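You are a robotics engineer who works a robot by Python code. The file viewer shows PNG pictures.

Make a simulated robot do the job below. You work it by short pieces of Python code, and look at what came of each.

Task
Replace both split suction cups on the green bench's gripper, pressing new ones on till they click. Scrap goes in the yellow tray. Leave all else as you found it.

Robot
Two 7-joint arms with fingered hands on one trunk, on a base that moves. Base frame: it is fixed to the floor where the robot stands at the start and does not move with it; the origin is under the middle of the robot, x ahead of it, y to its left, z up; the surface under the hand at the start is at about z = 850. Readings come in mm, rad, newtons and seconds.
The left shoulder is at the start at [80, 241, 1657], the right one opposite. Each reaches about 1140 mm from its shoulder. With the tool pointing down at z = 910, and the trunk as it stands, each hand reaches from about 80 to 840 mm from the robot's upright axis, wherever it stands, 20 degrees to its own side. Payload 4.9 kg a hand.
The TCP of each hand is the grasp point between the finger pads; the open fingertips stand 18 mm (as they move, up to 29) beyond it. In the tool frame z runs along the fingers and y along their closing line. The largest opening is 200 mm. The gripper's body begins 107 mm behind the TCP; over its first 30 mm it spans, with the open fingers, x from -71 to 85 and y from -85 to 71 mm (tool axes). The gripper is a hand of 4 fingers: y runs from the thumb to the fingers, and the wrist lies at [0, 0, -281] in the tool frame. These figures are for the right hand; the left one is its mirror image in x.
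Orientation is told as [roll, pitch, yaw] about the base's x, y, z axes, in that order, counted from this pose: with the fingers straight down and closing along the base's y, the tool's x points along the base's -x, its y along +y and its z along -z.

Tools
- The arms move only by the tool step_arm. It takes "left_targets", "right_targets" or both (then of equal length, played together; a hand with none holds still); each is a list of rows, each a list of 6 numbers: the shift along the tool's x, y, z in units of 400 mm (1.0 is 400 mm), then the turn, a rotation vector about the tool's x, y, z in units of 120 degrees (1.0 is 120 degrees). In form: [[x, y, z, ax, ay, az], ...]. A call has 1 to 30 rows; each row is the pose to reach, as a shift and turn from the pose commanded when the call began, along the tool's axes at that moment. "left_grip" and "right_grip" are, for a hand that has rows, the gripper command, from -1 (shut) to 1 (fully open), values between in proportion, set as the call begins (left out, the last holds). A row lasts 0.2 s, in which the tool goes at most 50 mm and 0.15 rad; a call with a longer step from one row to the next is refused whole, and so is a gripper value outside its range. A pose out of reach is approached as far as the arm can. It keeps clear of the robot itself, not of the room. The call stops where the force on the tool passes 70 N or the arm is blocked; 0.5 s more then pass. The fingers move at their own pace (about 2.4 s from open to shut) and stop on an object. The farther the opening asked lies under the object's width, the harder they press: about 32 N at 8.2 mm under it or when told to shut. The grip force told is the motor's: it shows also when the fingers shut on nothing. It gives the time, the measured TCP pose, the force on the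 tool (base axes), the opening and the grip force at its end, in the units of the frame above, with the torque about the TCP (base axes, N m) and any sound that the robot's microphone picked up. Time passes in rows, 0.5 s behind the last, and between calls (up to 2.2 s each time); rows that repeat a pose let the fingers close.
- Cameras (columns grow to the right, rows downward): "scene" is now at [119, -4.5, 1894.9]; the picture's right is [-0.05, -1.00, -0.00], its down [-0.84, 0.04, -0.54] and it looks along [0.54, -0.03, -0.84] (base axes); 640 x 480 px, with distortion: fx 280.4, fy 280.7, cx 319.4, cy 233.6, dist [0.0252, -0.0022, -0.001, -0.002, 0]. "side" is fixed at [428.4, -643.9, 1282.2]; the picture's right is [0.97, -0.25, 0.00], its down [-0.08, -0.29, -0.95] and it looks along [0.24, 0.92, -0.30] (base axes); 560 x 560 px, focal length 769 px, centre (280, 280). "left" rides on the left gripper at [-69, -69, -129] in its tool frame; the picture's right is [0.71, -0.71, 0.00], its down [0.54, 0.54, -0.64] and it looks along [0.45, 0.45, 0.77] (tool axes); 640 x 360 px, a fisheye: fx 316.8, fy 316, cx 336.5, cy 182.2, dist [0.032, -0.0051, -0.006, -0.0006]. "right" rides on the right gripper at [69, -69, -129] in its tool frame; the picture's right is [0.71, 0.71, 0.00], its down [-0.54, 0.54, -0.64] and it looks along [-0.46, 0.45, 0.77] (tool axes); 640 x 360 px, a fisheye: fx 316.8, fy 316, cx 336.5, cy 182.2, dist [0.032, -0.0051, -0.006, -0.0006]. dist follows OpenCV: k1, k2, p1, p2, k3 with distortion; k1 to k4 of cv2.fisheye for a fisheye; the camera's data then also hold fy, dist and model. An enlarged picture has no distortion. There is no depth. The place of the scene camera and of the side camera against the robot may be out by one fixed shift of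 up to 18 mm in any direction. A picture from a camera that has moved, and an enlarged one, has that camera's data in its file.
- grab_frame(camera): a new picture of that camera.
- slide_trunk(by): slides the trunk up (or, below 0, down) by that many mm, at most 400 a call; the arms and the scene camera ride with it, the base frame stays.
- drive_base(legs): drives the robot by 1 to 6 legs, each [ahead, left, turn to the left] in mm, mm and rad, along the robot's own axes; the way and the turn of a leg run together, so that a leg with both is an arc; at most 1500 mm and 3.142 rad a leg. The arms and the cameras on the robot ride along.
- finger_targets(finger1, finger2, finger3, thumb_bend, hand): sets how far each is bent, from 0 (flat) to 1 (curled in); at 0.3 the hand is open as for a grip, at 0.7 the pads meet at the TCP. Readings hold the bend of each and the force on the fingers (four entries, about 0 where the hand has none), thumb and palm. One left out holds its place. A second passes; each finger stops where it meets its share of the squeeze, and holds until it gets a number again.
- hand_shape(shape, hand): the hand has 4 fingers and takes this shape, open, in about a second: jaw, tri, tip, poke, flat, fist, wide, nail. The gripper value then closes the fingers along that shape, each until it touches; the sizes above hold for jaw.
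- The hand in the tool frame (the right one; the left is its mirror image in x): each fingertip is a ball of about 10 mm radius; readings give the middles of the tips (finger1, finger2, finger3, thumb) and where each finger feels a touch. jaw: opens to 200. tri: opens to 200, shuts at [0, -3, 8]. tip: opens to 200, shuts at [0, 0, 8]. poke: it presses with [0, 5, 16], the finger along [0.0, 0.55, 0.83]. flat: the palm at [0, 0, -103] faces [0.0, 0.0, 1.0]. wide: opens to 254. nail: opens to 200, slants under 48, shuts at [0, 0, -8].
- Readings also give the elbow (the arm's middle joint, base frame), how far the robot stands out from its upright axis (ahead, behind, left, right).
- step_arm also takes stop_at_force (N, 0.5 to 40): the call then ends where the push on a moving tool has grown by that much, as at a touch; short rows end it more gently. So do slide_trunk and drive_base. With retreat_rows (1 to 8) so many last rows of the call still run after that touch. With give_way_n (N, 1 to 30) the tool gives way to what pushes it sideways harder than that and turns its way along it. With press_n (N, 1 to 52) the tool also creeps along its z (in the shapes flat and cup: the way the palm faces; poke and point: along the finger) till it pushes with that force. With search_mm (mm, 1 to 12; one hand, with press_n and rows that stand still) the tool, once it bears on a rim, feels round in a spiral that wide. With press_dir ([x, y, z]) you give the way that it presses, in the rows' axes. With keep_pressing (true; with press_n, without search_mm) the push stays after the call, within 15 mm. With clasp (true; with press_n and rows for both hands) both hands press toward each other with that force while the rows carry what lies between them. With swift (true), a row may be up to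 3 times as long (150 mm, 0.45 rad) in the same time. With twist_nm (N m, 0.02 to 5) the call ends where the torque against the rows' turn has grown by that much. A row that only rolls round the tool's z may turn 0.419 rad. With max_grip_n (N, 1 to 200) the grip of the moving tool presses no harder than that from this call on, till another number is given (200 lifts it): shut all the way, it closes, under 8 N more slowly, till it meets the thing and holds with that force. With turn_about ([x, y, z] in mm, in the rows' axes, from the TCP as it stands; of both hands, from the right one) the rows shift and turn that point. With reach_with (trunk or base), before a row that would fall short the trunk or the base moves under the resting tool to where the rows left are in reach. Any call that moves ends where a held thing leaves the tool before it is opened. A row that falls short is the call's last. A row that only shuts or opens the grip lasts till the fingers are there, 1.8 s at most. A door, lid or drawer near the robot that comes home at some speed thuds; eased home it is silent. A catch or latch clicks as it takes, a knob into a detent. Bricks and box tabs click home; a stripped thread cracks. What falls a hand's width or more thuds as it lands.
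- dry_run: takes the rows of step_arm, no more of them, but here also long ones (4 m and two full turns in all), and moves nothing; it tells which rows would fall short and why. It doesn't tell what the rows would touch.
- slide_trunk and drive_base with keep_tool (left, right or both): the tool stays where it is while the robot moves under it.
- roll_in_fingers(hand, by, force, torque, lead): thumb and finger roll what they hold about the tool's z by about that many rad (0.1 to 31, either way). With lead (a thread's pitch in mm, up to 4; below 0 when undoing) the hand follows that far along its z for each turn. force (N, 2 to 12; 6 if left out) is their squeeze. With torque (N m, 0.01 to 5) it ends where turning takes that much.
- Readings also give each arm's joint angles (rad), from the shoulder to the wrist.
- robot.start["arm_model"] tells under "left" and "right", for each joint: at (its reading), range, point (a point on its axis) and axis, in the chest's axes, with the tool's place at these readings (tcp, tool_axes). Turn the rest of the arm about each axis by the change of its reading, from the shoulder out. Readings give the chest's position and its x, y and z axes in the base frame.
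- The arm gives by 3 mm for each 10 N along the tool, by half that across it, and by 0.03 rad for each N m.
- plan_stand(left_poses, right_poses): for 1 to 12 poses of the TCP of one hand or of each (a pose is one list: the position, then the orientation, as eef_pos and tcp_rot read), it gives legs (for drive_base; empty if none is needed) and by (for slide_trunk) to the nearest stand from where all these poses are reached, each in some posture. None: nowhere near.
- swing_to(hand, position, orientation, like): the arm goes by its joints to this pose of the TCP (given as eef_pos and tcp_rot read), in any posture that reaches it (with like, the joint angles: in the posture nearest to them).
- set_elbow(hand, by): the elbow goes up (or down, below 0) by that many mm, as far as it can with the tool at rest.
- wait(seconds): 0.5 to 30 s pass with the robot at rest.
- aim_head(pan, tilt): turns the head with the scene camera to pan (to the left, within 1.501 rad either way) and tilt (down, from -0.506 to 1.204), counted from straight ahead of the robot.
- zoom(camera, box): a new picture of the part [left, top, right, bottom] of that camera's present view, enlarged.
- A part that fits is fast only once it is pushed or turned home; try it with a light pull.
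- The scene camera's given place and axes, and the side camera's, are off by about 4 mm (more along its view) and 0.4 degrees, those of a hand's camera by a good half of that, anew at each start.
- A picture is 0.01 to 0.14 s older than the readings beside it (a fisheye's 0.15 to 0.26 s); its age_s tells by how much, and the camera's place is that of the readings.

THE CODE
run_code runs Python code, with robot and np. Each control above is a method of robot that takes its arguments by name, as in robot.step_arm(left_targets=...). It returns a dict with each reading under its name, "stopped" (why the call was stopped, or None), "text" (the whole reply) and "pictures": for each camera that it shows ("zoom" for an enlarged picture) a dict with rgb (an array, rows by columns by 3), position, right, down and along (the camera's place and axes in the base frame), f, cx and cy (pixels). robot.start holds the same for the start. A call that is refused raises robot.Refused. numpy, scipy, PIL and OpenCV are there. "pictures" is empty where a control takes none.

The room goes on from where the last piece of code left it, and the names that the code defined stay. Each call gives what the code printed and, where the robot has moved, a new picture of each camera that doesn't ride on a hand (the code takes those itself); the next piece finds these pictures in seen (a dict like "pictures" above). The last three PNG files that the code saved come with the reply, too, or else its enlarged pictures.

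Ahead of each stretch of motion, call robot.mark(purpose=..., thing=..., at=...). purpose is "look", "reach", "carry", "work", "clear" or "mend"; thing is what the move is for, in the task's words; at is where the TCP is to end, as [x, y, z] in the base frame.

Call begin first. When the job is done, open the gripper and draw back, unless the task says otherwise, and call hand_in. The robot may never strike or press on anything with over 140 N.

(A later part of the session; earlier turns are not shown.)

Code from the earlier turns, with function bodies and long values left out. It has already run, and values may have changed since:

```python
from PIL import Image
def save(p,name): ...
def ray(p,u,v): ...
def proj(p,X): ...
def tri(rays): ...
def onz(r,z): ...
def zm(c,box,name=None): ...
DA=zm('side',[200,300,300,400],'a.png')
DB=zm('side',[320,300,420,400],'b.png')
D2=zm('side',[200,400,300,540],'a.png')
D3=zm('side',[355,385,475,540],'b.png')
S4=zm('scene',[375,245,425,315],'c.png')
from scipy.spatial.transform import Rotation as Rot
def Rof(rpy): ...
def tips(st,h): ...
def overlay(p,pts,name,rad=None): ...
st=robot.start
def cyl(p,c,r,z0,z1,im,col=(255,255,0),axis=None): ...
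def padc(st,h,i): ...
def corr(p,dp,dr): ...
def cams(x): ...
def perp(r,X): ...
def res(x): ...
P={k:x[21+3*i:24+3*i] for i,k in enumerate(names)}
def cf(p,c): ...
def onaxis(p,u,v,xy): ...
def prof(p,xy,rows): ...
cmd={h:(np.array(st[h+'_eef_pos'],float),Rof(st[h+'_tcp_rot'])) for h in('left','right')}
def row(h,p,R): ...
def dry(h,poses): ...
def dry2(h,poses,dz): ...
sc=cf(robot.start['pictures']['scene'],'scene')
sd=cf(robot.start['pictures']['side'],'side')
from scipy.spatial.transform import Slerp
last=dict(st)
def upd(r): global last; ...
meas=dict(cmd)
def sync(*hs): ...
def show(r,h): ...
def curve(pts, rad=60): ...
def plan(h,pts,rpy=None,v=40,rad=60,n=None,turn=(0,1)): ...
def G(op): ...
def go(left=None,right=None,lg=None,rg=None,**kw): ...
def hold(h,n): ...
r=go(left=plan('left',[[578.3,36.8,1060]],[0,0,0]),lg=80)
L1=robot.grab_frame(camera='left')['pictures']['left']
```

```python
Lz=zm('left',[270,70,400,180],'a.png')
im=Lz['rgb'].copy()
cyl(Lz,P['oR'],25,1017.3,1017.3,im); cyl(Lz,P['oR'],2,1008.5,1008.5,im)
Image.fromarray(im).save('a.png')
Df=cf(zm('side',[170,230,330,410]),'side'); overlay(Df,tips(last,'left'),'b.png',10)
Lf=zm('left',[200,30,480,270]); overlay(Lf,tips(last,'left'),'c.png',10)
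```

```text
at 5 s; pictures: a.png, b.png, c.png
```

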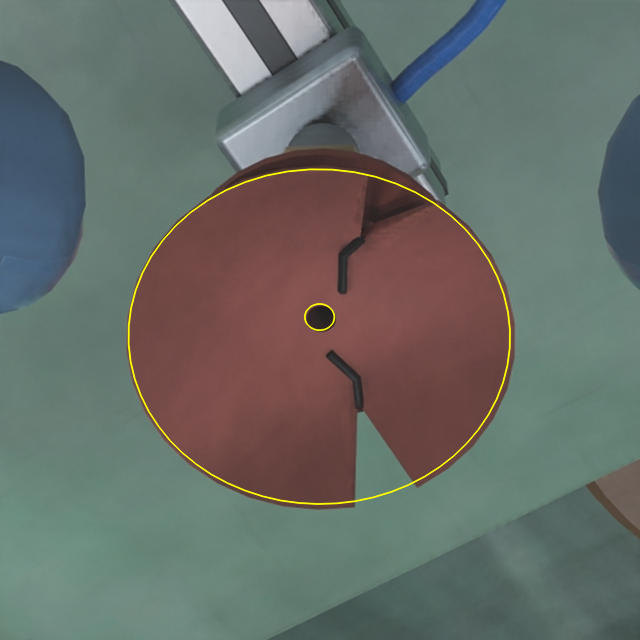

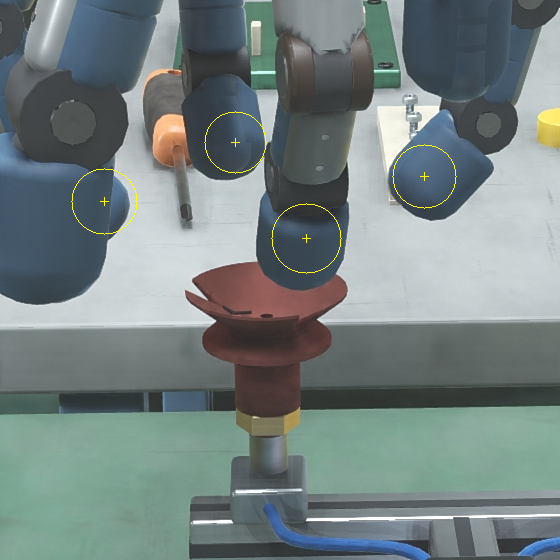

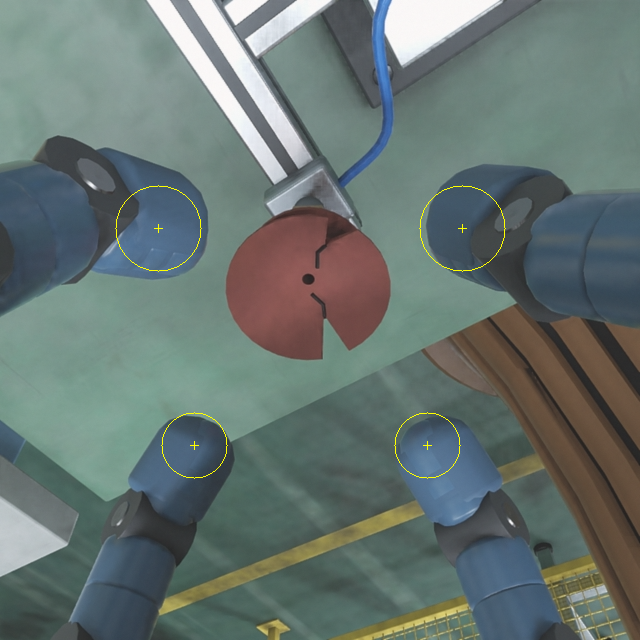

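```python
sync('left','right')
r=go(left=plan('left',[[578.2,36.8,1015]],[0,0,0],v=20),lg=70)
r=go(left=hold('left',1),lg=0)
print(r['text'])
save(robot.grab_frame(camera='left')['pictures']['left'],'a.png')
D4=zm('side',[185,270,305,400],'b.png')
```

```text
t 6.6 stopped None
   left eef_pos [574.3, 38.8, 1017.9]
   left tcp_rot [0.001, 0.002, 0.0]
   left contact_force [0.5, 0.5, -0.7]
   left ft_torque [0.0, -0.01, 0.03]
   left opening 69.9
   left finger_force 0.1
   left finger forces [0.0, 0.0, 0.0, 0.0, 0.1, 0.0]
   left fingertips [[-45.3, 0.2, 8.0], [0.3, 44.9, 8.5], [45.1, -0.1, 8.0], [0.2, -45.1, 7.7]]
   > left joints allow a turn about the tool's z of: [4.887, -2.094]
t 8.1 stopped None
   left eef_pos [574.5, 38.7, 1017.5]
   left tcp_rot [0.001, 0.002, 0.0]
   left contact_force [0.6, 0.0, 0.2]
   left ft_torque [0.04, 0.02, -0.05]
   left opening 39.9
   left finger_force 0.0
   left finger forces [0.7, 0.0, 0.0, 0.0, 0.6, 0.1]
   left fingertips [[-32.9, -0.4, 8.1], [0.3, 27.2, 8.1], [26.8, 0.3, 7.7], [0.3, -31.1, 8.1]]
   > left joints allow a turn about the tool's z of: [4.887, -2.094]
time_s: 8.1
left_eef_pos: [574.5, 38.7, 1017.5]
left_tcp_rot: [0.001, 0.002, 0.0]
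left_contact_force: [0.6, 0.0, 0.2]
left_mean force: [0.2, -0.5, 0.02]
left_ft_torque: [0.04, 0.02, -0.05]
left_opening: 39.9
left_finger_force: 0.0
left_shape: jaw
left_bend: [0.61, 0.63, 0.63, 0.61]
left_finger forces: [0.7, 0.0, 0.0, 0.0, 0.6, 0.1]
left_fingertips: [[-32.9, -0.4, 8.1], [0.3, 27.2, 8.1], [26.8, 0.3, 7.7], [0.3, -31.1, 8.1]]
left_touch: [[-27.1, -0.2, 4.0], -, -, [0.2, -26.1, -0.4]]
left_joint angles: [-1.3, 0.44, 1.178, 1.798, -0.436, -1.941, 1.56]
left_elbow: [169.9, 53.0, 1184.3]
right_eef_pos: [594.3, -229.3, 1137.5]
right_tcp_rot: [0.003, 0.001, -0.001]
right_contact_force: [-0.2, 0.0, 0.2]
right_mean force: [-0.03, 0.07, -0.15]
right_ft_torque: [0.01, -0.01, 0.01]
right_opening: 199.9
right_finger_force: 0.1
right_shape: jaw
right_bend: [0.3, 0.3, 0.3, 0.3]
right_finger forces: [0.0, 0.0, 0.1, 0.0, 0.1, 0.1]
right_fingertips: [[108.5, 0.0, 8.0], [-0.4, 109.8, 8.2], [-109.4, 0.5, 8.1], [0.3, -110.7, 7.2]]
right_joint angles: [0.956, 0.773, -1.365, 2.004, 0.857, -2.014, -0.778]
right_elbow: [297.2, -478.0, 1265.7]
left joints allow a turn about the tool's z of: [4.887, -2.094]
trunk travel left (down, up): [-600.0, 240.0]
robot x, y, heading: [0.0, 0.6, 0.003]
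stands out: [714.0, 300.0, 338.0, 569.0]
chest position: [5.2, -2.5, 1582.3]
chest axes: [[1.0, 0.0, -0.0038], [0.0, 1.0, 0.0017], [0.0038, -0.0017, 1.0]]
head pan, tilt: [-0.049, 0.991]
at 8 s; pictures: scene, side, a.png, b.png
```

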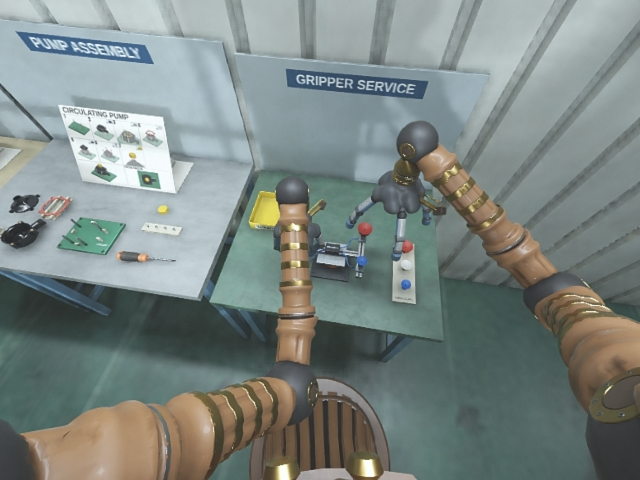

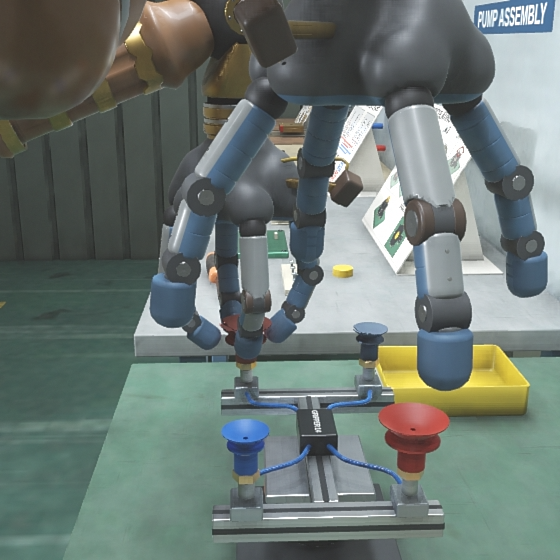

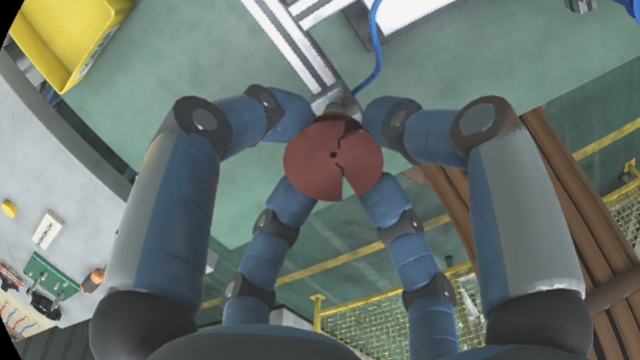

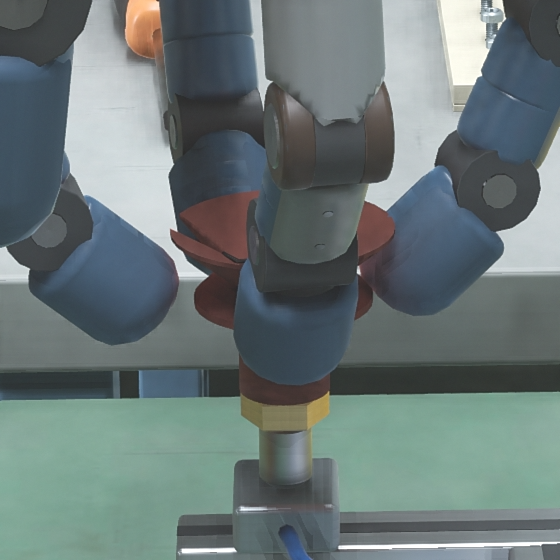

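```python
sync('left')
pl=plan('left',[[578.2,36.8,1015.3]],[0,0,0],n=2)
r=go(left=pl+[pl[-1]]*4,lg=0)
print(r['left_touch'])
save(robot.grab_frame(camera='left')['pictures']['left'],'a.png')
D4=zm('side',[185,270,305,400],'b.png')
```

```text
t 9.4 stopped None
   left eef_pos [577.0, 39.7, 1014.8]
   left tcp_rot [0.017, 0.005, 0.0]
   left contact_force [-8.5, 3.2, 0.0]
   left ft_torque [0.45, 0.26, 0.03]
   left opening 37.3
   left finger_force 31.8
   left finger forces [24.5, 29.1, 30.5, 0.0, 26.7, 0.0]
   left fingertips [[-28.8, -0.5, 6.3], [1.2, 21.6, 6.9], [20.4, 0.0, 7.5], [-0.4, -28.1, 5.5]]
   > left joints allow a turn about the tool's z of: [4.887, -2.094]
[[-24.1, 0.1, 5.6], [-0.3, 19.2, 7.7], [15.4, -0.1, 10.0], [-0.6, -26.0, -3.1]]
at 9 s; pictures: scene, side, a.png, b.png
```

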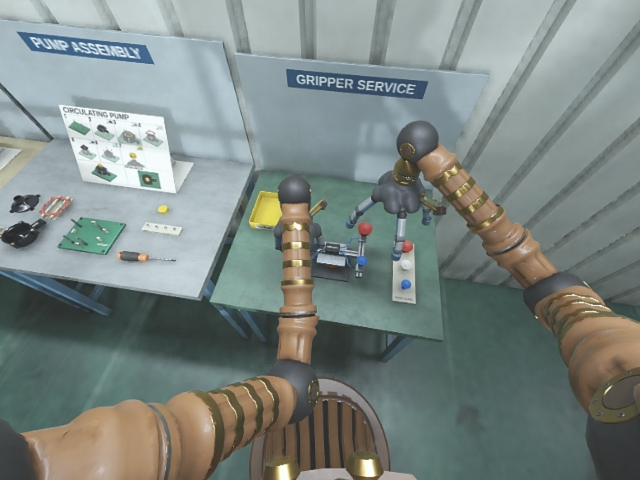

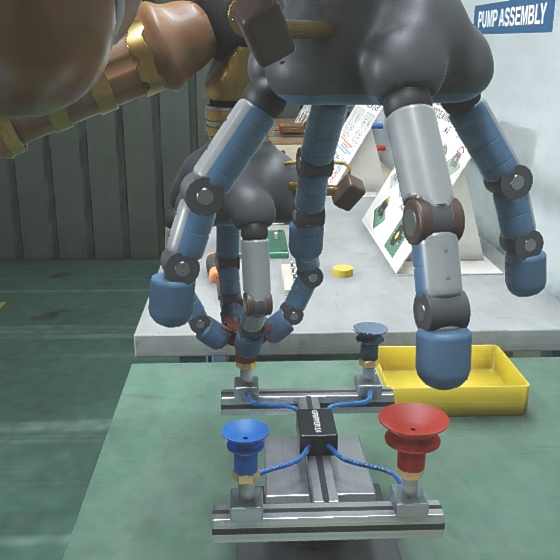

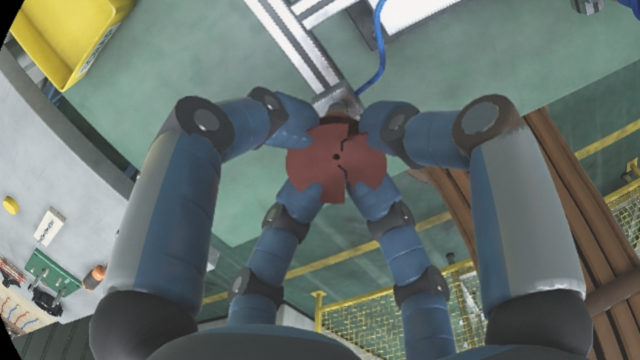

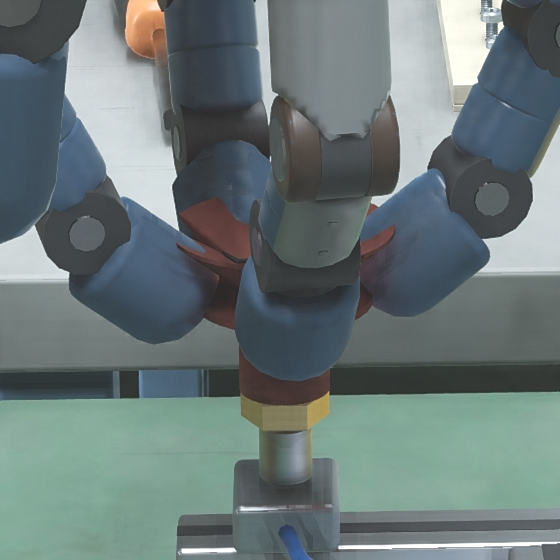

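```python
robot.mark(purpose='work',thing='split red suction cup',at=[577,37,1058])
p0,Rc=cmd['left']
pl=[(p0+np.array([-1,0,dz]),Rc) for dz in (3,6,9,12,16,21,27,34,42)]
r=go(left=pl)
save(robot.grab_frame(camera='left')['pictures']['left'],'a.png')
D4=zm('side',[185,270,305,400],'b.png')
```

```text
t 11.6 stopped None
   left eef_pos [576.7, 36.2, 1055.0]
   left tcp_rot [0.0, -0.005, 0.001]
   left contact_force [-0.1, -0.5, 0.2]
   left ft_torque [0.01, -0.02, -0.01]
   left opening 37.5
   left finger_force 31.8
   left finger forces [31.0, 32.7, 29.6, 0.0, 28.4, 0.1]
   left fingertips [[-28.8, -0.5, 6.3], [1.2, 21.6, 6.9], [20.4, 0.0, 7.5], [0.1, -27.6, 6.4]]
   > left joints allow a turn about the tool's z of: [4.538, -2.094]
   > heard: pop
at 12 s; pictures: scene, side, a.png, b.png
```

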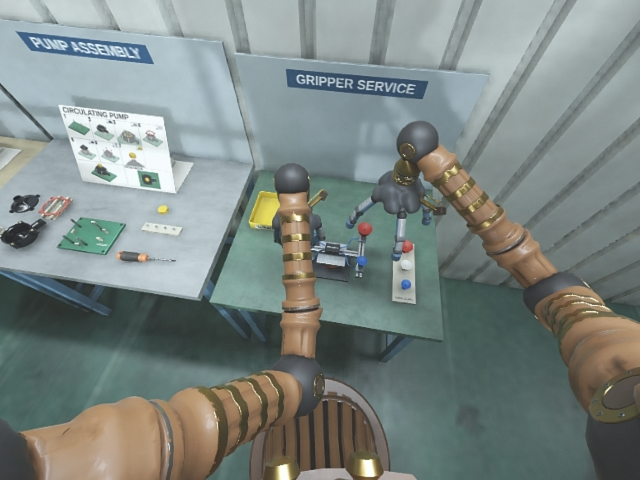

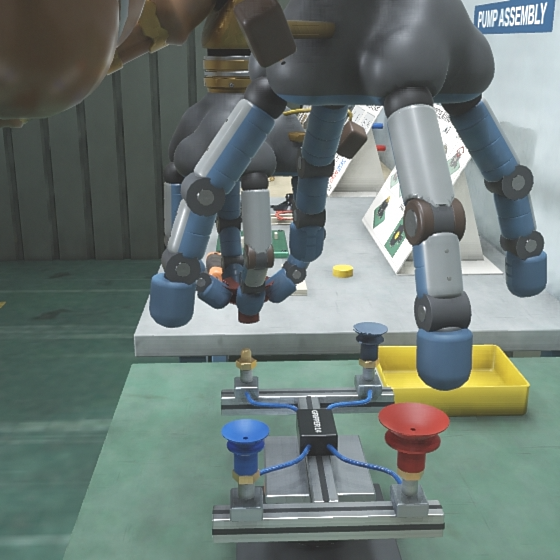

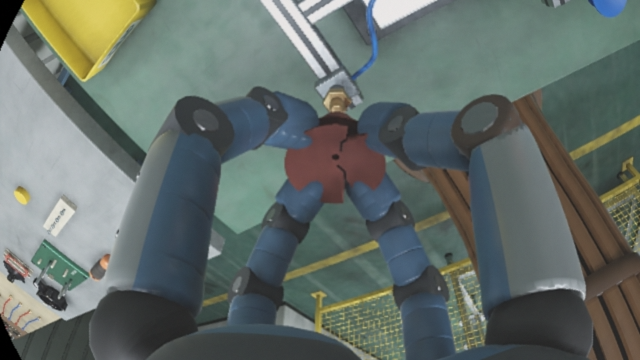

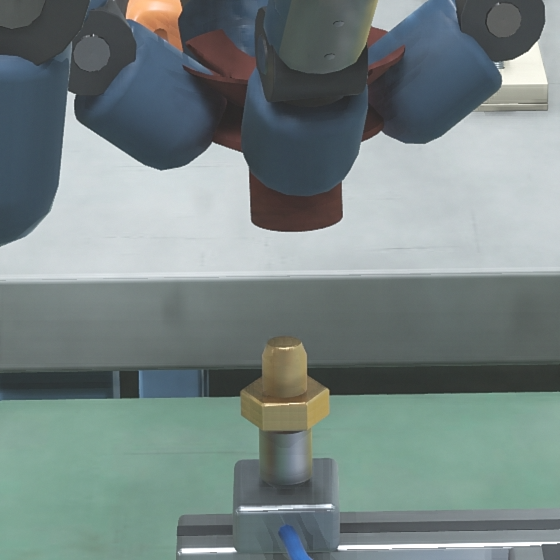

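```python
Dn=cf(D4,'side')
print('nipple top',onaxis(Dn,284.5,342,P['oR']),'base',onaxis(Dn,285,391,P['oR']),'cup bottom',onaxis(Dn,296.5,217,P['oR']))
Ln=zm('left',[300,70,380,130],'c.png')
robot.mark(purpose='carry',thing='split red suction cup to the yellow tray',at=[837,168,904])
r=go(left=plan('left',[[837,168,1057],[837,168,904]],[0,0,0],rad=110,v=38))
print(r['left_joint angles'])
save(robot.grab_frame(camera='left')['pictures']['left'],'a.png')
D5=zm('side',[370,280,550,440],'b.png')
```

```text
nipple top [578.4  36.9 989.8] base [578.4  36.9 977.8] cup bottom [ 581.4   36.2 1019.8]
t 14.8 stopped None
   left eef_pos [839.9, 167.3, 904.5]
   left tcp_rot [-0.001, -0.005, 0.001]
   left contact_force [0.8, -0.1, -0.3]
   left ft_torque [-0.02, -0.02, -0.03]
   left opening 37.4
   left finger_force 32.3
   left finger forces [33.7, 34.5, 31.6, 0.0, 29.9, 0.0]
   left fingertips [[-28.8, -0.5, 6.3], [0.8, 21.4, 7.3], [19.4, 1.8, 7.0], [0.1, -27.6, 6.4]]
   > left joints allow a turn about the tool's z of: [4.538, -1.571]
[-0.305, 0.92, 0.857, 0.513, -0.67, -1.285, 1.48]
at 15 s; pictures: scene, side, c.png, a.png, b.png
```

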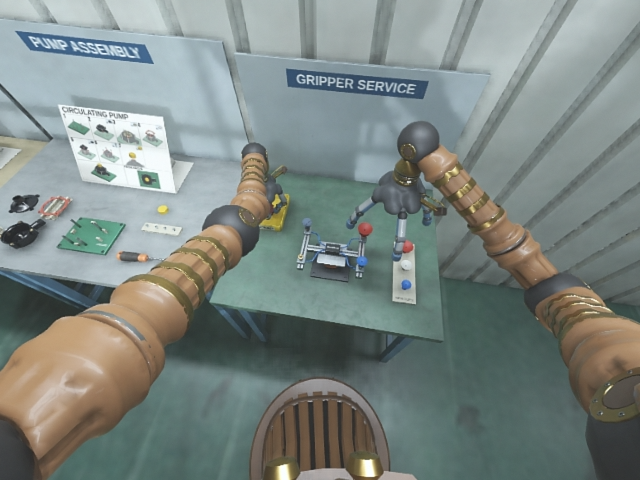

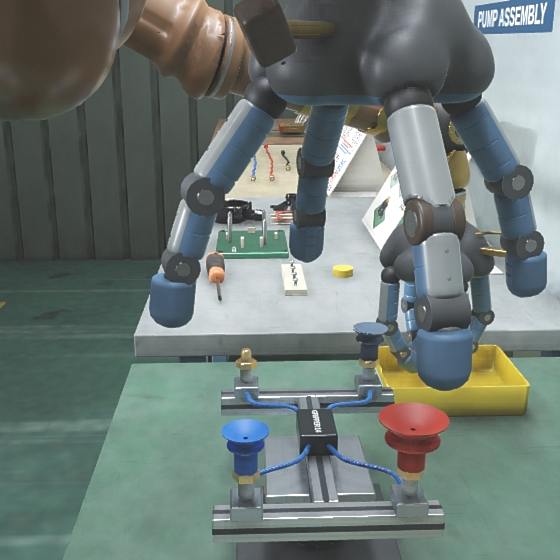

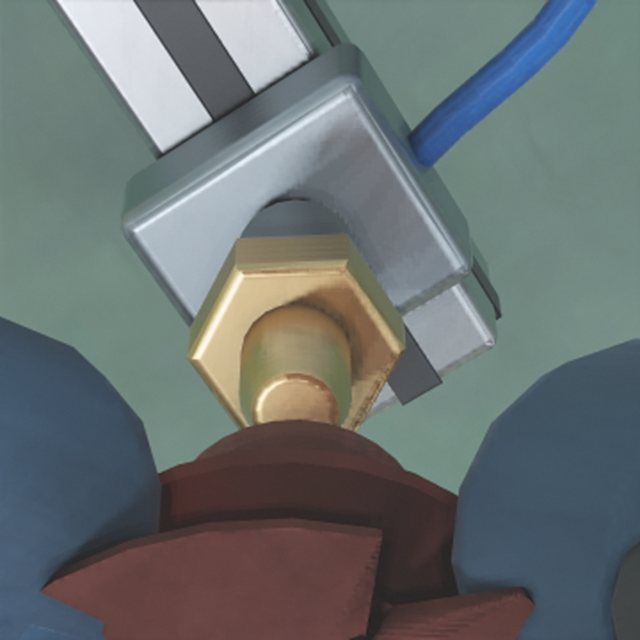

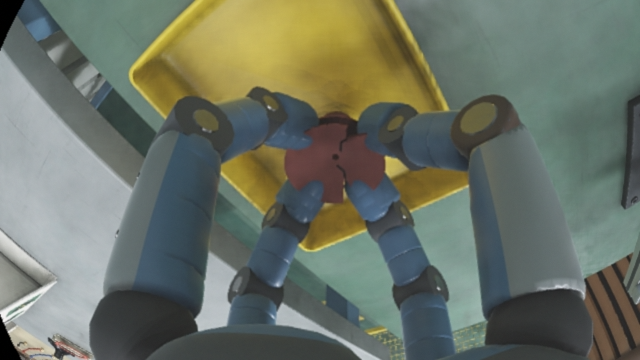

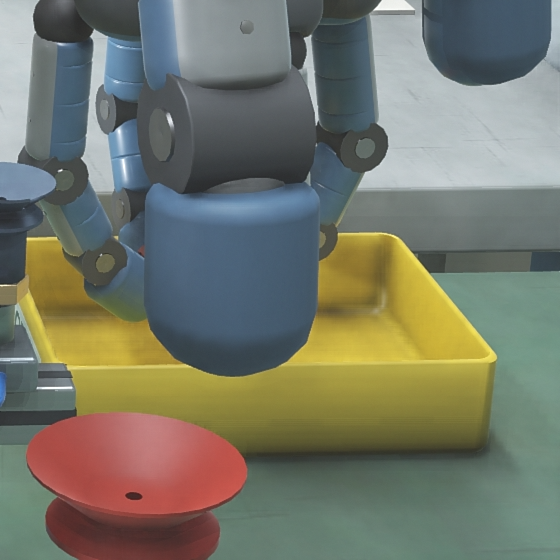

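```python
robot.mark(purpose='clear',thing='split red suction cup',at=[837,168,904])
r=go(left=hold('left',2),lg=62)
robot.mark(purpose='reach',thing='split blue suction cup',at=[696.5,11.7,1010])
r=go(left=plan('left',[[825,155,1060],[696.5,11.7,1060],[696.5,11.7,1036]],[0,0,0],rad=70,v=38))
print(r['left_joint angles'])
save(robot.grab_frame(camera='left')['pictures']['left'],'a.png')
Lz=zm('left',[270,80,400,190]); im=Lz['rgb'].copy()
cyl(Lz,P['oB'],17,1009.8,1009.8,im); cyl(Lz,P['oB'],2,1004,1004,im)
Image.fromarray(im).save('b.png')
D5=zm('side',[310,260,550,440],'c.png')
```

```text
t 17.1 stopped None
   left eef_pos [837.5, 165.8, 904.2]
   left tcp_rot [-0.003, -0.008, -0.003]
   left contact_force [0.1, 0.8, -0.8]
   left ft_torque [0.02, 0.02, 0.01]
   left opening 61.7
   left finger_force 0.0
   left finger forces [0.0, 0.1, 0.0, 0.1, 0.0, 0.0]
   left fingertips [[-40.9, 0.1, 8.0], [-0.3, 40.2, 8.0], [41.2, -0.2, 8.7], [-0.1, -40.4, 7.5]]
   > left joints allow a turn about the tool's z of: [4.538, -1.571]
t 20.4 stopped None
   left eef_pos [696.4, 11.1, 1035.4]
   left tcp_rot [0.0, -0.006, -0.001]
   left contact_force [-1.1, 1.4, -0.5]
   left ft_torque [0.02, 0.03, 0.0]
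   left opening 61.6
   left finger_force 0.0
   left finger forces [0.0, 0.0, 0.0, 0.0, 0.0, 0.0]
   left fingertips [[-40.9, 0.1, 8.0], [-0.3, 40.2, 8.0], [41.2, -0.2, 8.7], [-0.1, -40.4, 7.5]]
   > left joints allow a turn about the tool's z of: [5.061, -1.745]
[-0.972, 0.695, 1.002, 1.44, -0.585, -1.805, 1.506]
at 20 s; pictures: scene, side, a.png, b.png, c.png
```

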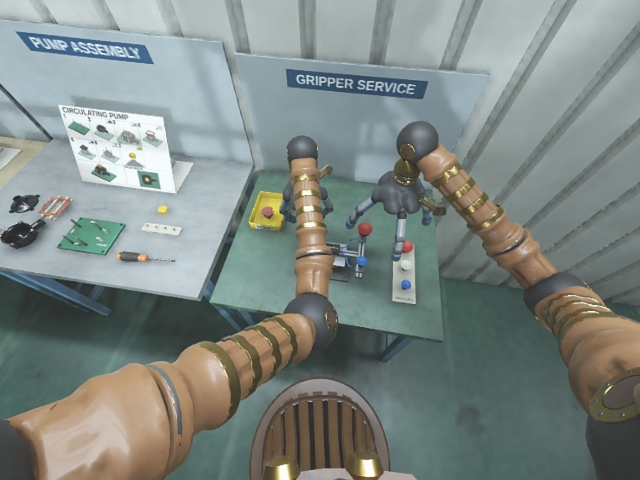

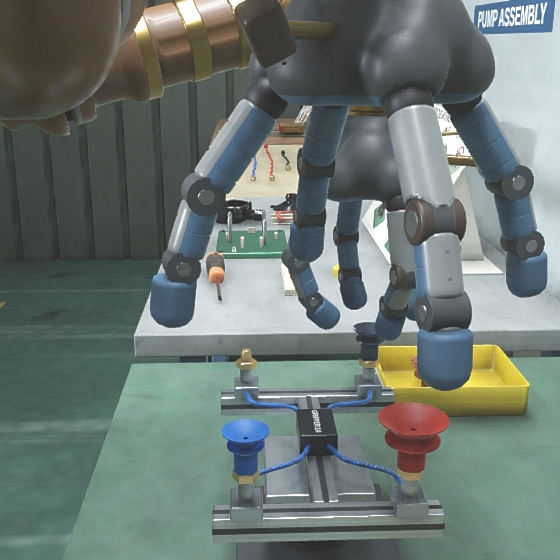

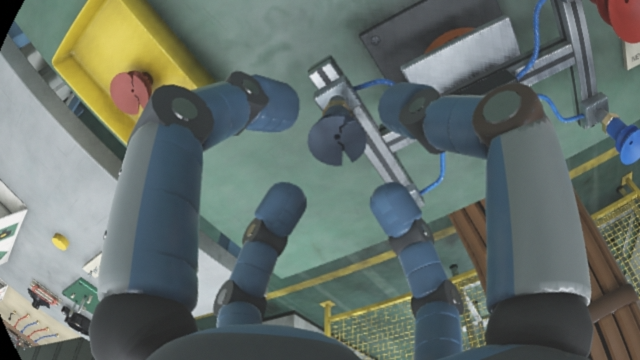

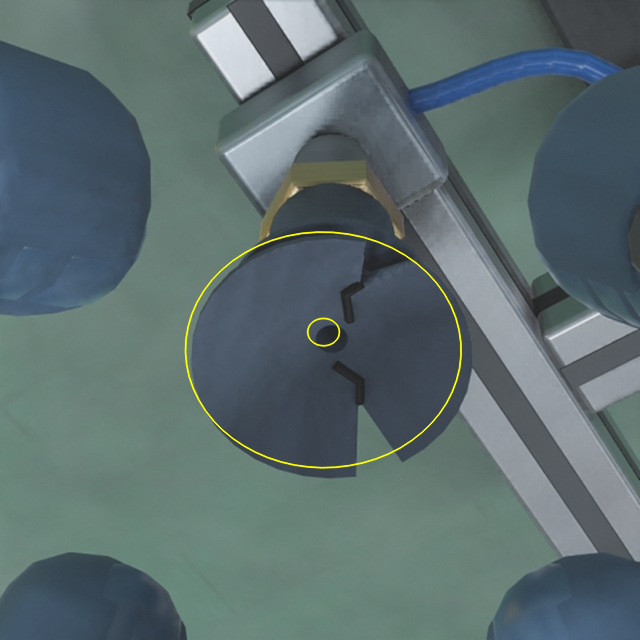

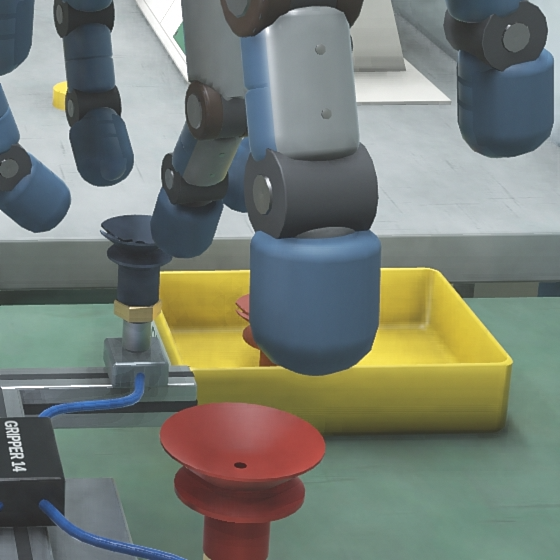

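```python
print(onz(ray(Lz,331,338),1004))
sync('left')
r=go(left=plan('left',[[696,11.6,1008.5]],[0,0,0],v=20),lg=50)
r=go(left=hold('left',6),lg=0)
print(r['left_touch'])
save(robot.grab_frame(camera='left')['pictures']['left'],'a.png')
D5=zm('side',[310,280,430,400],'b.png')
```

```text
[ 695.    11.8 1004. ]
t 21.7 stopped None
   left eef_pos [697.6, 12.7, 1008.6]
   left tcp_rot [0.0, -0.003, 0.0]
   left contact_force [0.1, 0.1, -0.3]
   left ft_torque [0.04, 0.04, 0.0]
   left opening 49.2
   left finger_force 0.0
   left finger forces [0.0, 0.0, 0.1, 0.0, 0.0, 0.0]
   left fingertips [[-34.1, -0.1, 8.2], [0.2, 33.9, 7.9], [34.1, 0.3, 8.7], [-0.5, -34.2, 7.8]]
   > left joints allow a turn about the tool's z of: [5.061, -1.745]
t 24.0 stopped None
   left eef_pos [697.9, 10.6, 1006.6]
   left tcp_rot [-0.002, -0.004, 0.0]
   left contact_force [1.1, -1.3, -0.4]
   left ft_torque [-0.02, -0.01, 0.0]
   left opening 22.6
   left finger_force 22.4
   left finger forces [20.6, 19.1, 18.3, 0.0, 21.3, 0.0]
   left fingertips [[-20.1, 0.3, 8.1], [0.0, 19.9, 7.1], [20.1, 0.5, 6.9], [0.0, -19.6, 8.0]]
   > left joints allow a turn about the tool's z of: [5.061, -1.745]
[[-13.6, 0.7, 7.8], [0.7, 12.6, 7.9], [13.8, -0.1, 6.9], [-0.4, -13.8, 8.0]]
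at 24 s; pictures: scene, side, a.png, b.png
```

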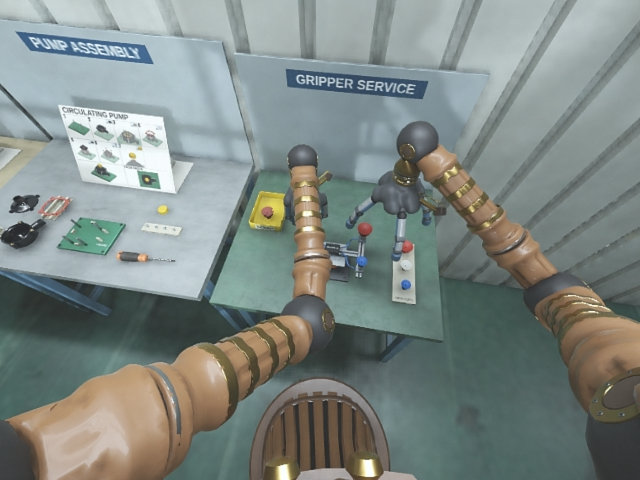

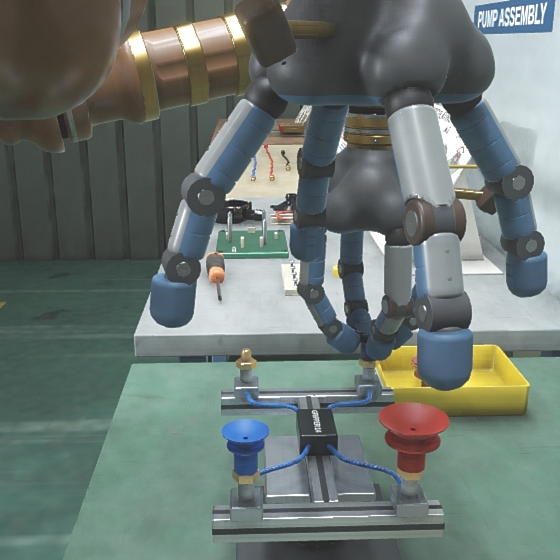

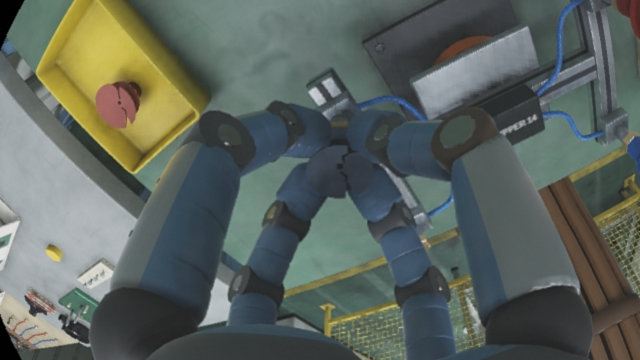

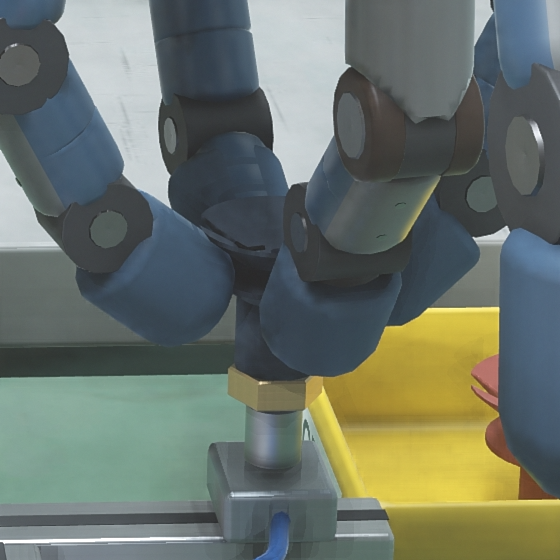

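```python
robot.mark(purpose='work',thing='split blue suction cup',at=[698,11,1048])
p0,Rc=cmd['left']
pl=[(p0+np.array([0,0,dz]),Rc) for dz in (3,6,9,12,16,21,27,34,42)]
r=go(left=pl)
save(robot.grab_frame(camera='left')['pictures']['left'],'a.png')
D5=zm('side',[310,280,430,400],'b.png')
dry('left',[([800,90,1040],[0,-.05,0]),([897,152,1000],[0,-.15,0]),([897,152,912],[0,-.15,0])])
p=robot.grab_frame(camera='left')['pictures']['left']
print('red in tray',onz(ray(cf(seen['scene'],'scene'),267,212),889))
```

```text
t 26.1 stopped None
   left eef_pos [696.9, 12.3, 1051.2]
   left tcp_rot [0.0, 0.003, 0.0]
   left contact_force [-0.7, -0.6, -0.7]
   left ft_torque [0.02, 0.03, 0.0]
   left opening 22.8
   left finger_force 22.8
   left finger forces [21.0, 20.7, 19.4, 0.0, 21.1, 0.1]
   left fingertips [[-19.4, 0.7, 7.4], [0.0, 19.9, 7.1], [20.1, 0.5, 6.9], [0.0, -19.6, 8.0]]
   > left joints allow a turn about the tool's z of: [5.061, -1.745]
   > heard: pop
left hand would fall short: row 3 (row 3: the arm is stretched; short by 17.0 mm and 0.0 rad; the last pose is in reach with the trunk moved by -50.0 mm; with reach_with the robot looks for a place from which the rows are in reach)
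left fingertips at the last pose, as now bent (base frame): [[917.0, 152.0, 907.0], [898.0, 172.0, 905.0], [878.0, 151.0, 902.0], [898.0, 132.0, 904.0]]
red in tray [840.1 175.4 889. ]
at 26 s; pictures: scene, side, a.png, b.png
```

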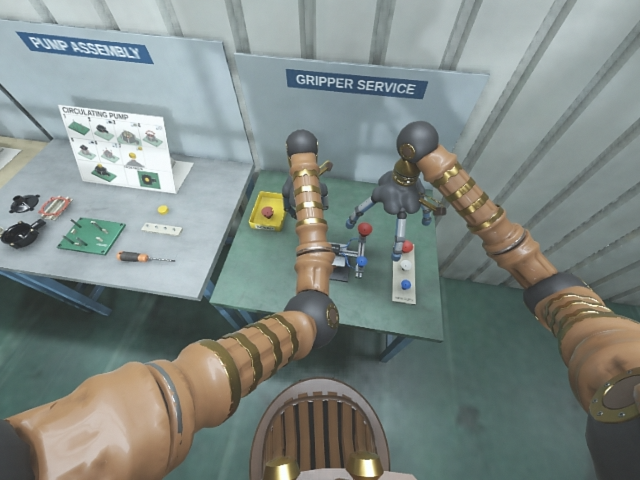

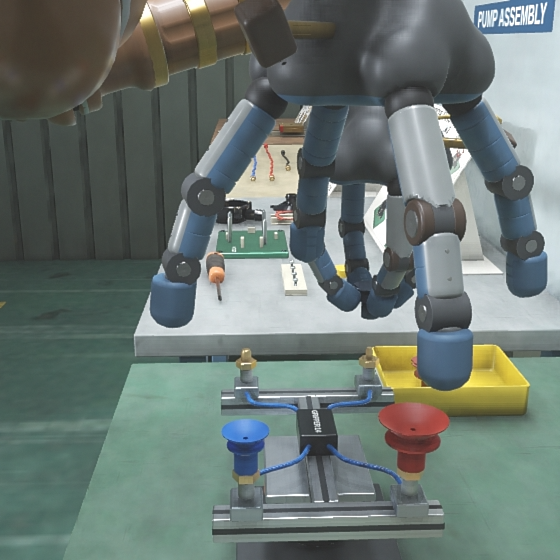

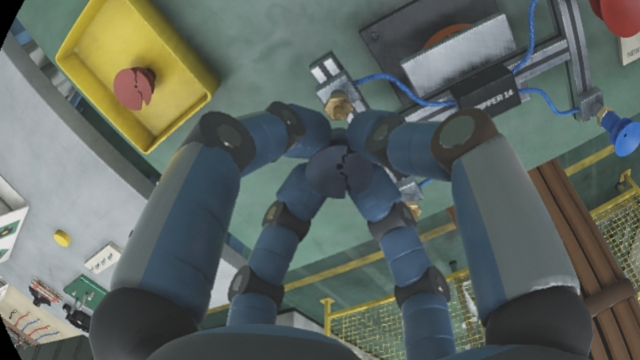

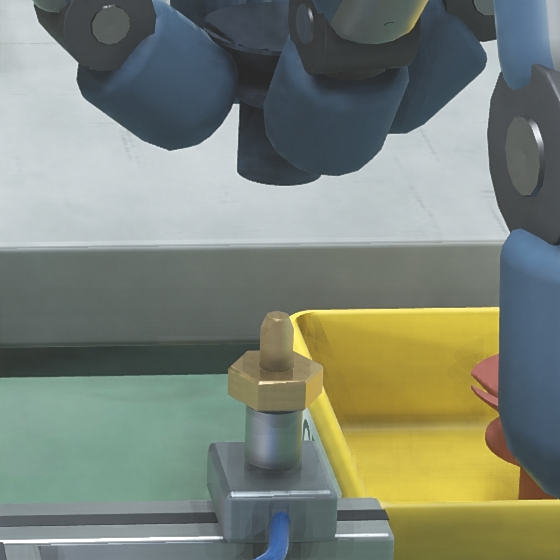

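```python
Dn2=cf(D5,'side')
print('nipple top',onaxis(Dn2,277.5,315,P['oB']),'base',onaxis(Dn2,276.5,365,P['oB']),'cup bottom',onaxis(Dn2,279,172,P['oB']))
for pos,o in [([892,148,914],[0,-.22,0]),([892,148,914],[0,-.3,0]),([886,143,916],[0,-.22,0])]:
    Rt=Rot.from_euler('y',o[1])*Rot.from_euler('z',.45)
    e=Rt.as_euler('xyz')
    dry('left',[([pos[0],pos[1],1000],e),(pos,e)])
```

```text
nipple top [696.6  11.8 989.5] base [696.8  11.7 978.2] cup bottom [ 695.8   12.1 1021.4]
every row is in reach
left fingertips at the last pose, as now bent (base frame): [[911.0, 156.0, 910.0], [885.0, 166.0, 905.0], [876.0, 139.0, 903.0], [902.0, 130.0, 908.0]]
every row is in reach
left fingertips at the last pose, as now bent (base frame): [[911.0, 156.0, 912.0], [886.0, 166.0, 905.0], [877.0, 139.0, 902.0], [903.0, 130.0, 909.0]]
every row is in reach
left fingertips at the last pose, as now bent (base frame): [[905.0, 151.0, 912.0], [879.0, 161.0, 907.0], [870.0, 134.0, 905.0], [896.0, 125.0, 910.0]]
at 26 s; pictures: scene, side
```

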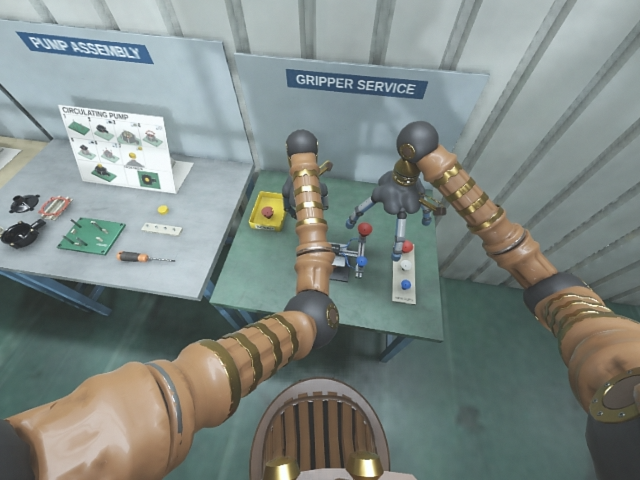

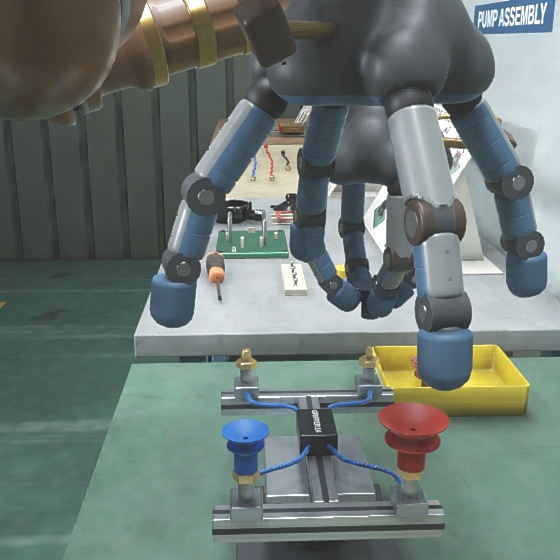

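```python
e=(Rot.from_euler('y',-.24)*Rot.from_euler('z',.45)).as_euler('xyz')
robot.mark(purpose='carry',thing='split blue suction cup to the yellow tray',at=[891,148,914])
r=go(left=plan('left',[[880,140,1045],[891,148,914]],e,rad=100,v=36,turn=(0,.85)))
print(r['left_joint angles'])
save(robot.grab_frame(camera='left')['pictures']['left'],'a.png')
ok=r['stopped'] is None and np.linalg.norm(meas['left'][0]-[891,148,914])<8
if ok:
    robot.mark(purpose='clear',thing='split blue suction cup',at=[740,340,1060])
    r=go(left=hold('left',2),lg=46)
    r=go(left=plan('left',[[868,152,1030],[740,340,1060]],[0,0,0],rad=80,v=40,turn=(0.15,1)))
    zm('scene',[235,175,325,245],'b.png')
    zm('side',[370,300,550,440],'c.png')
```

```text
t 28.9 stopped None
   left eef_pos [891.9, 146.8, 915.6]
   left tcp_rot [-0.106, -0.215, 0.463]
   left contact_force [0.3, -0.2, 0.1]
   left ft_torque [-0.02, 0.03, 0.04]
   left opening 22.9
   left finger_force 22.5
   left finger forces [23.0, 21.8, 21.2, 0.0, 23.4, 0.1]
   left fingertips [[-19.4, 0.7, 7.4], [0.3, 19.2, 6.8], [20.1, 0.5, 6.9], [0.0, -19.6, 8.0]]
   > left joints allow a turn about the tool's z of: [5.061, -1.222]
[-0.408, 0.89, 0.956, 0.642, -0.677, -1.093, 1.89]
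t 31.1 stopped None
   left eef_pos [892.8, 145.8, 916.1]
   left tcp_rot [-0.106, -0.215, 0.463]
   left contact_force [0.6, 0.4, -0.4]
   left ft_torque [0.02, 0.01, 0.01]
   left opening 46.4
   left finger_force 0.0
   left finger forces [0.0, 0.1, 0.0, 0.0, 0.0, 0.1]
   left fingertips [[-33.0, -0.3, 8.4], [-0.1, 32.0, 8.0], [33.2, -0.2, 8.5], [-0.4, -31.3, 8.1]]
   > left joints allow a turn about the tool's z of: [5.061, -1.222]
t 34.2 stopped None
   left eef_pos [741.2, 340.1, 1060.9]
   left tcp_rot [-0.005, -0.004, 0.004]
   left contact_force [-0.1, 0.1, 0.6]
   left ft_torque [-0.01, 0.01, 0.01]
   left opening 46.4
   left finger_force 0.0
   left finger forces [0.0, 0.1, 0.1, 0.0, 0.0, 0.0]
   left fingertips [[-33.0, -0.3, 8.4], [-0.1, 32.0, 8.0], [33.2, -0.2, 8.5], [-0.4, -31.3, 8.1]]
   > left joints allow a turn about the tool's z of: [4.538, -2.269]
at 34 s; pictures: scene, side, a.png, b.png, c.png
```

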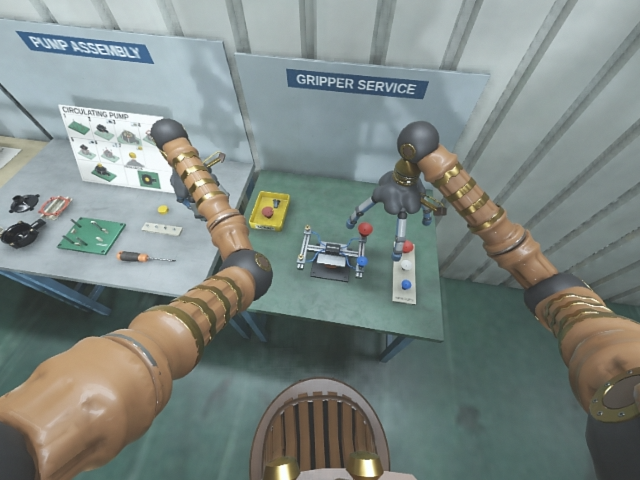

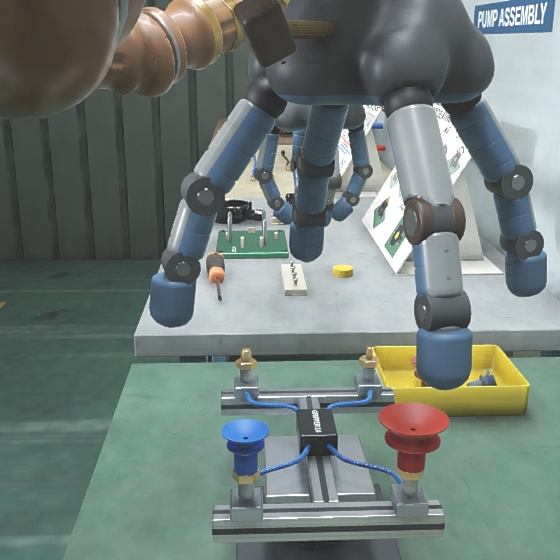

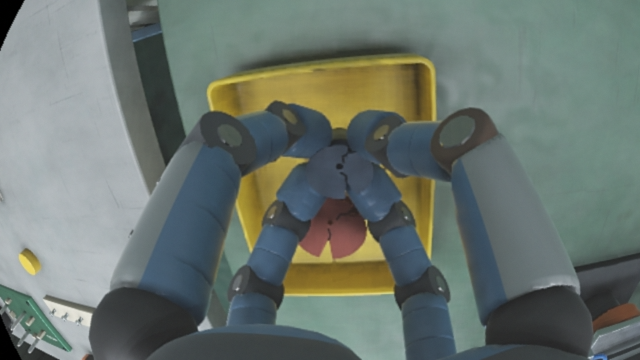

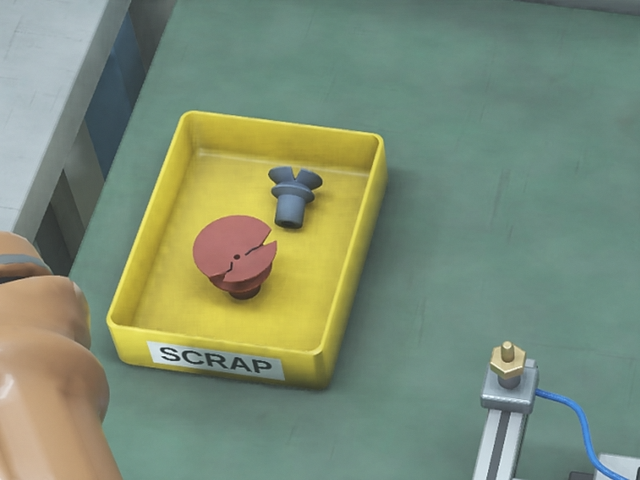

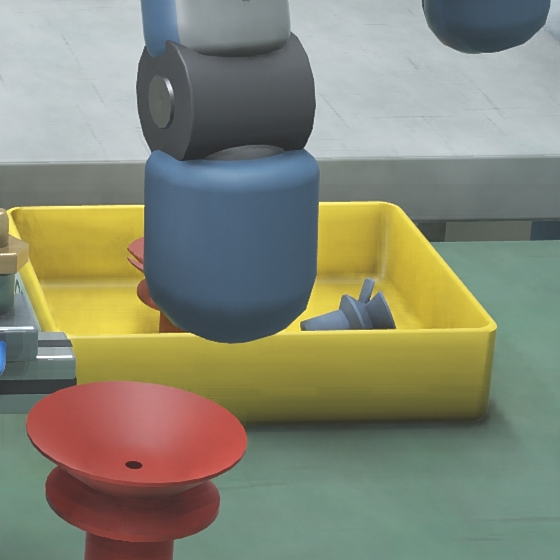

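```python
sync('right')
YAW=-1.0
dry('right',[([650,-360,925],[0,0,YAW]),([650,-360,888],[0,0,YAW]),([650,-360,1065],[0,0,YAW]),([578,37,1065],[0,0,YAW]),([578,37,1010],[0,0,YAW]),([500,-327,1065],[0,0,YAW]),([500,-327,884],[0,0,YAW]),([697,11,1065],[0,0,YAW]),([697,11,1005],[0,0,YAW])])
robot.mark(purpose='reach',thing='new red suction cup',at=[650,-360,888])
r=go(right=plan('right',[[650.4,-360.2,1075],[650.4,-360.2,926]],[0,0,YAW],rad=90,v=26,turn=(0,.9)),rg=72)
print(r['right_joint angles'])
save(robot.grab_frame(camera='right')['pictures']['right'],'a.png')
Rz=zm('right',[270,70,400,190]); im=Rz['rgb'].copy()
cyl(Rz,P['nR'],25,892.5,892.5,im); cyl(Rz,P['nR'],2,883.5,883.5,im)
Image.fromarray(im).save('b.png')
```

```text
every row is in reach
right fingertips at the last pose, as now bent (base frame): [[636.0, 105.0, 996.0], [787.0, 72.0, 996.0], [754.0, -78.0, 997.0], [603.0, -46.0, 996.0]]
t 38.1 stopped None
   right eef_pos [649.5, -356.5, 927.3]
   right tcp_rot [0.0, -0.005, -0.996]
   right contact_force [-0.9, 1.0, 0.6]
   right ft_torque [0.04, 0.02, 0.0]
   right opening 71.4
   right finger_force 0.1
   right finger forces [0.1, 0.0, 0.0, 0.0, 0.0, 0.0]
   right fingertips [[46.3, -0.4, 8.8], [0.7, 46.9, 8.4], [-45.8, -0.4, 8.5], [-0.3, -46.0, 7.8]]
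   > right joints allow a turn about the tool's z of: [3.665, -3.142]
[1.1, 0.702, -1.497, 1.508, 0.693, -1.566, -0.199]
at 38 s; pictures: scene, side, a.png, b.png
```

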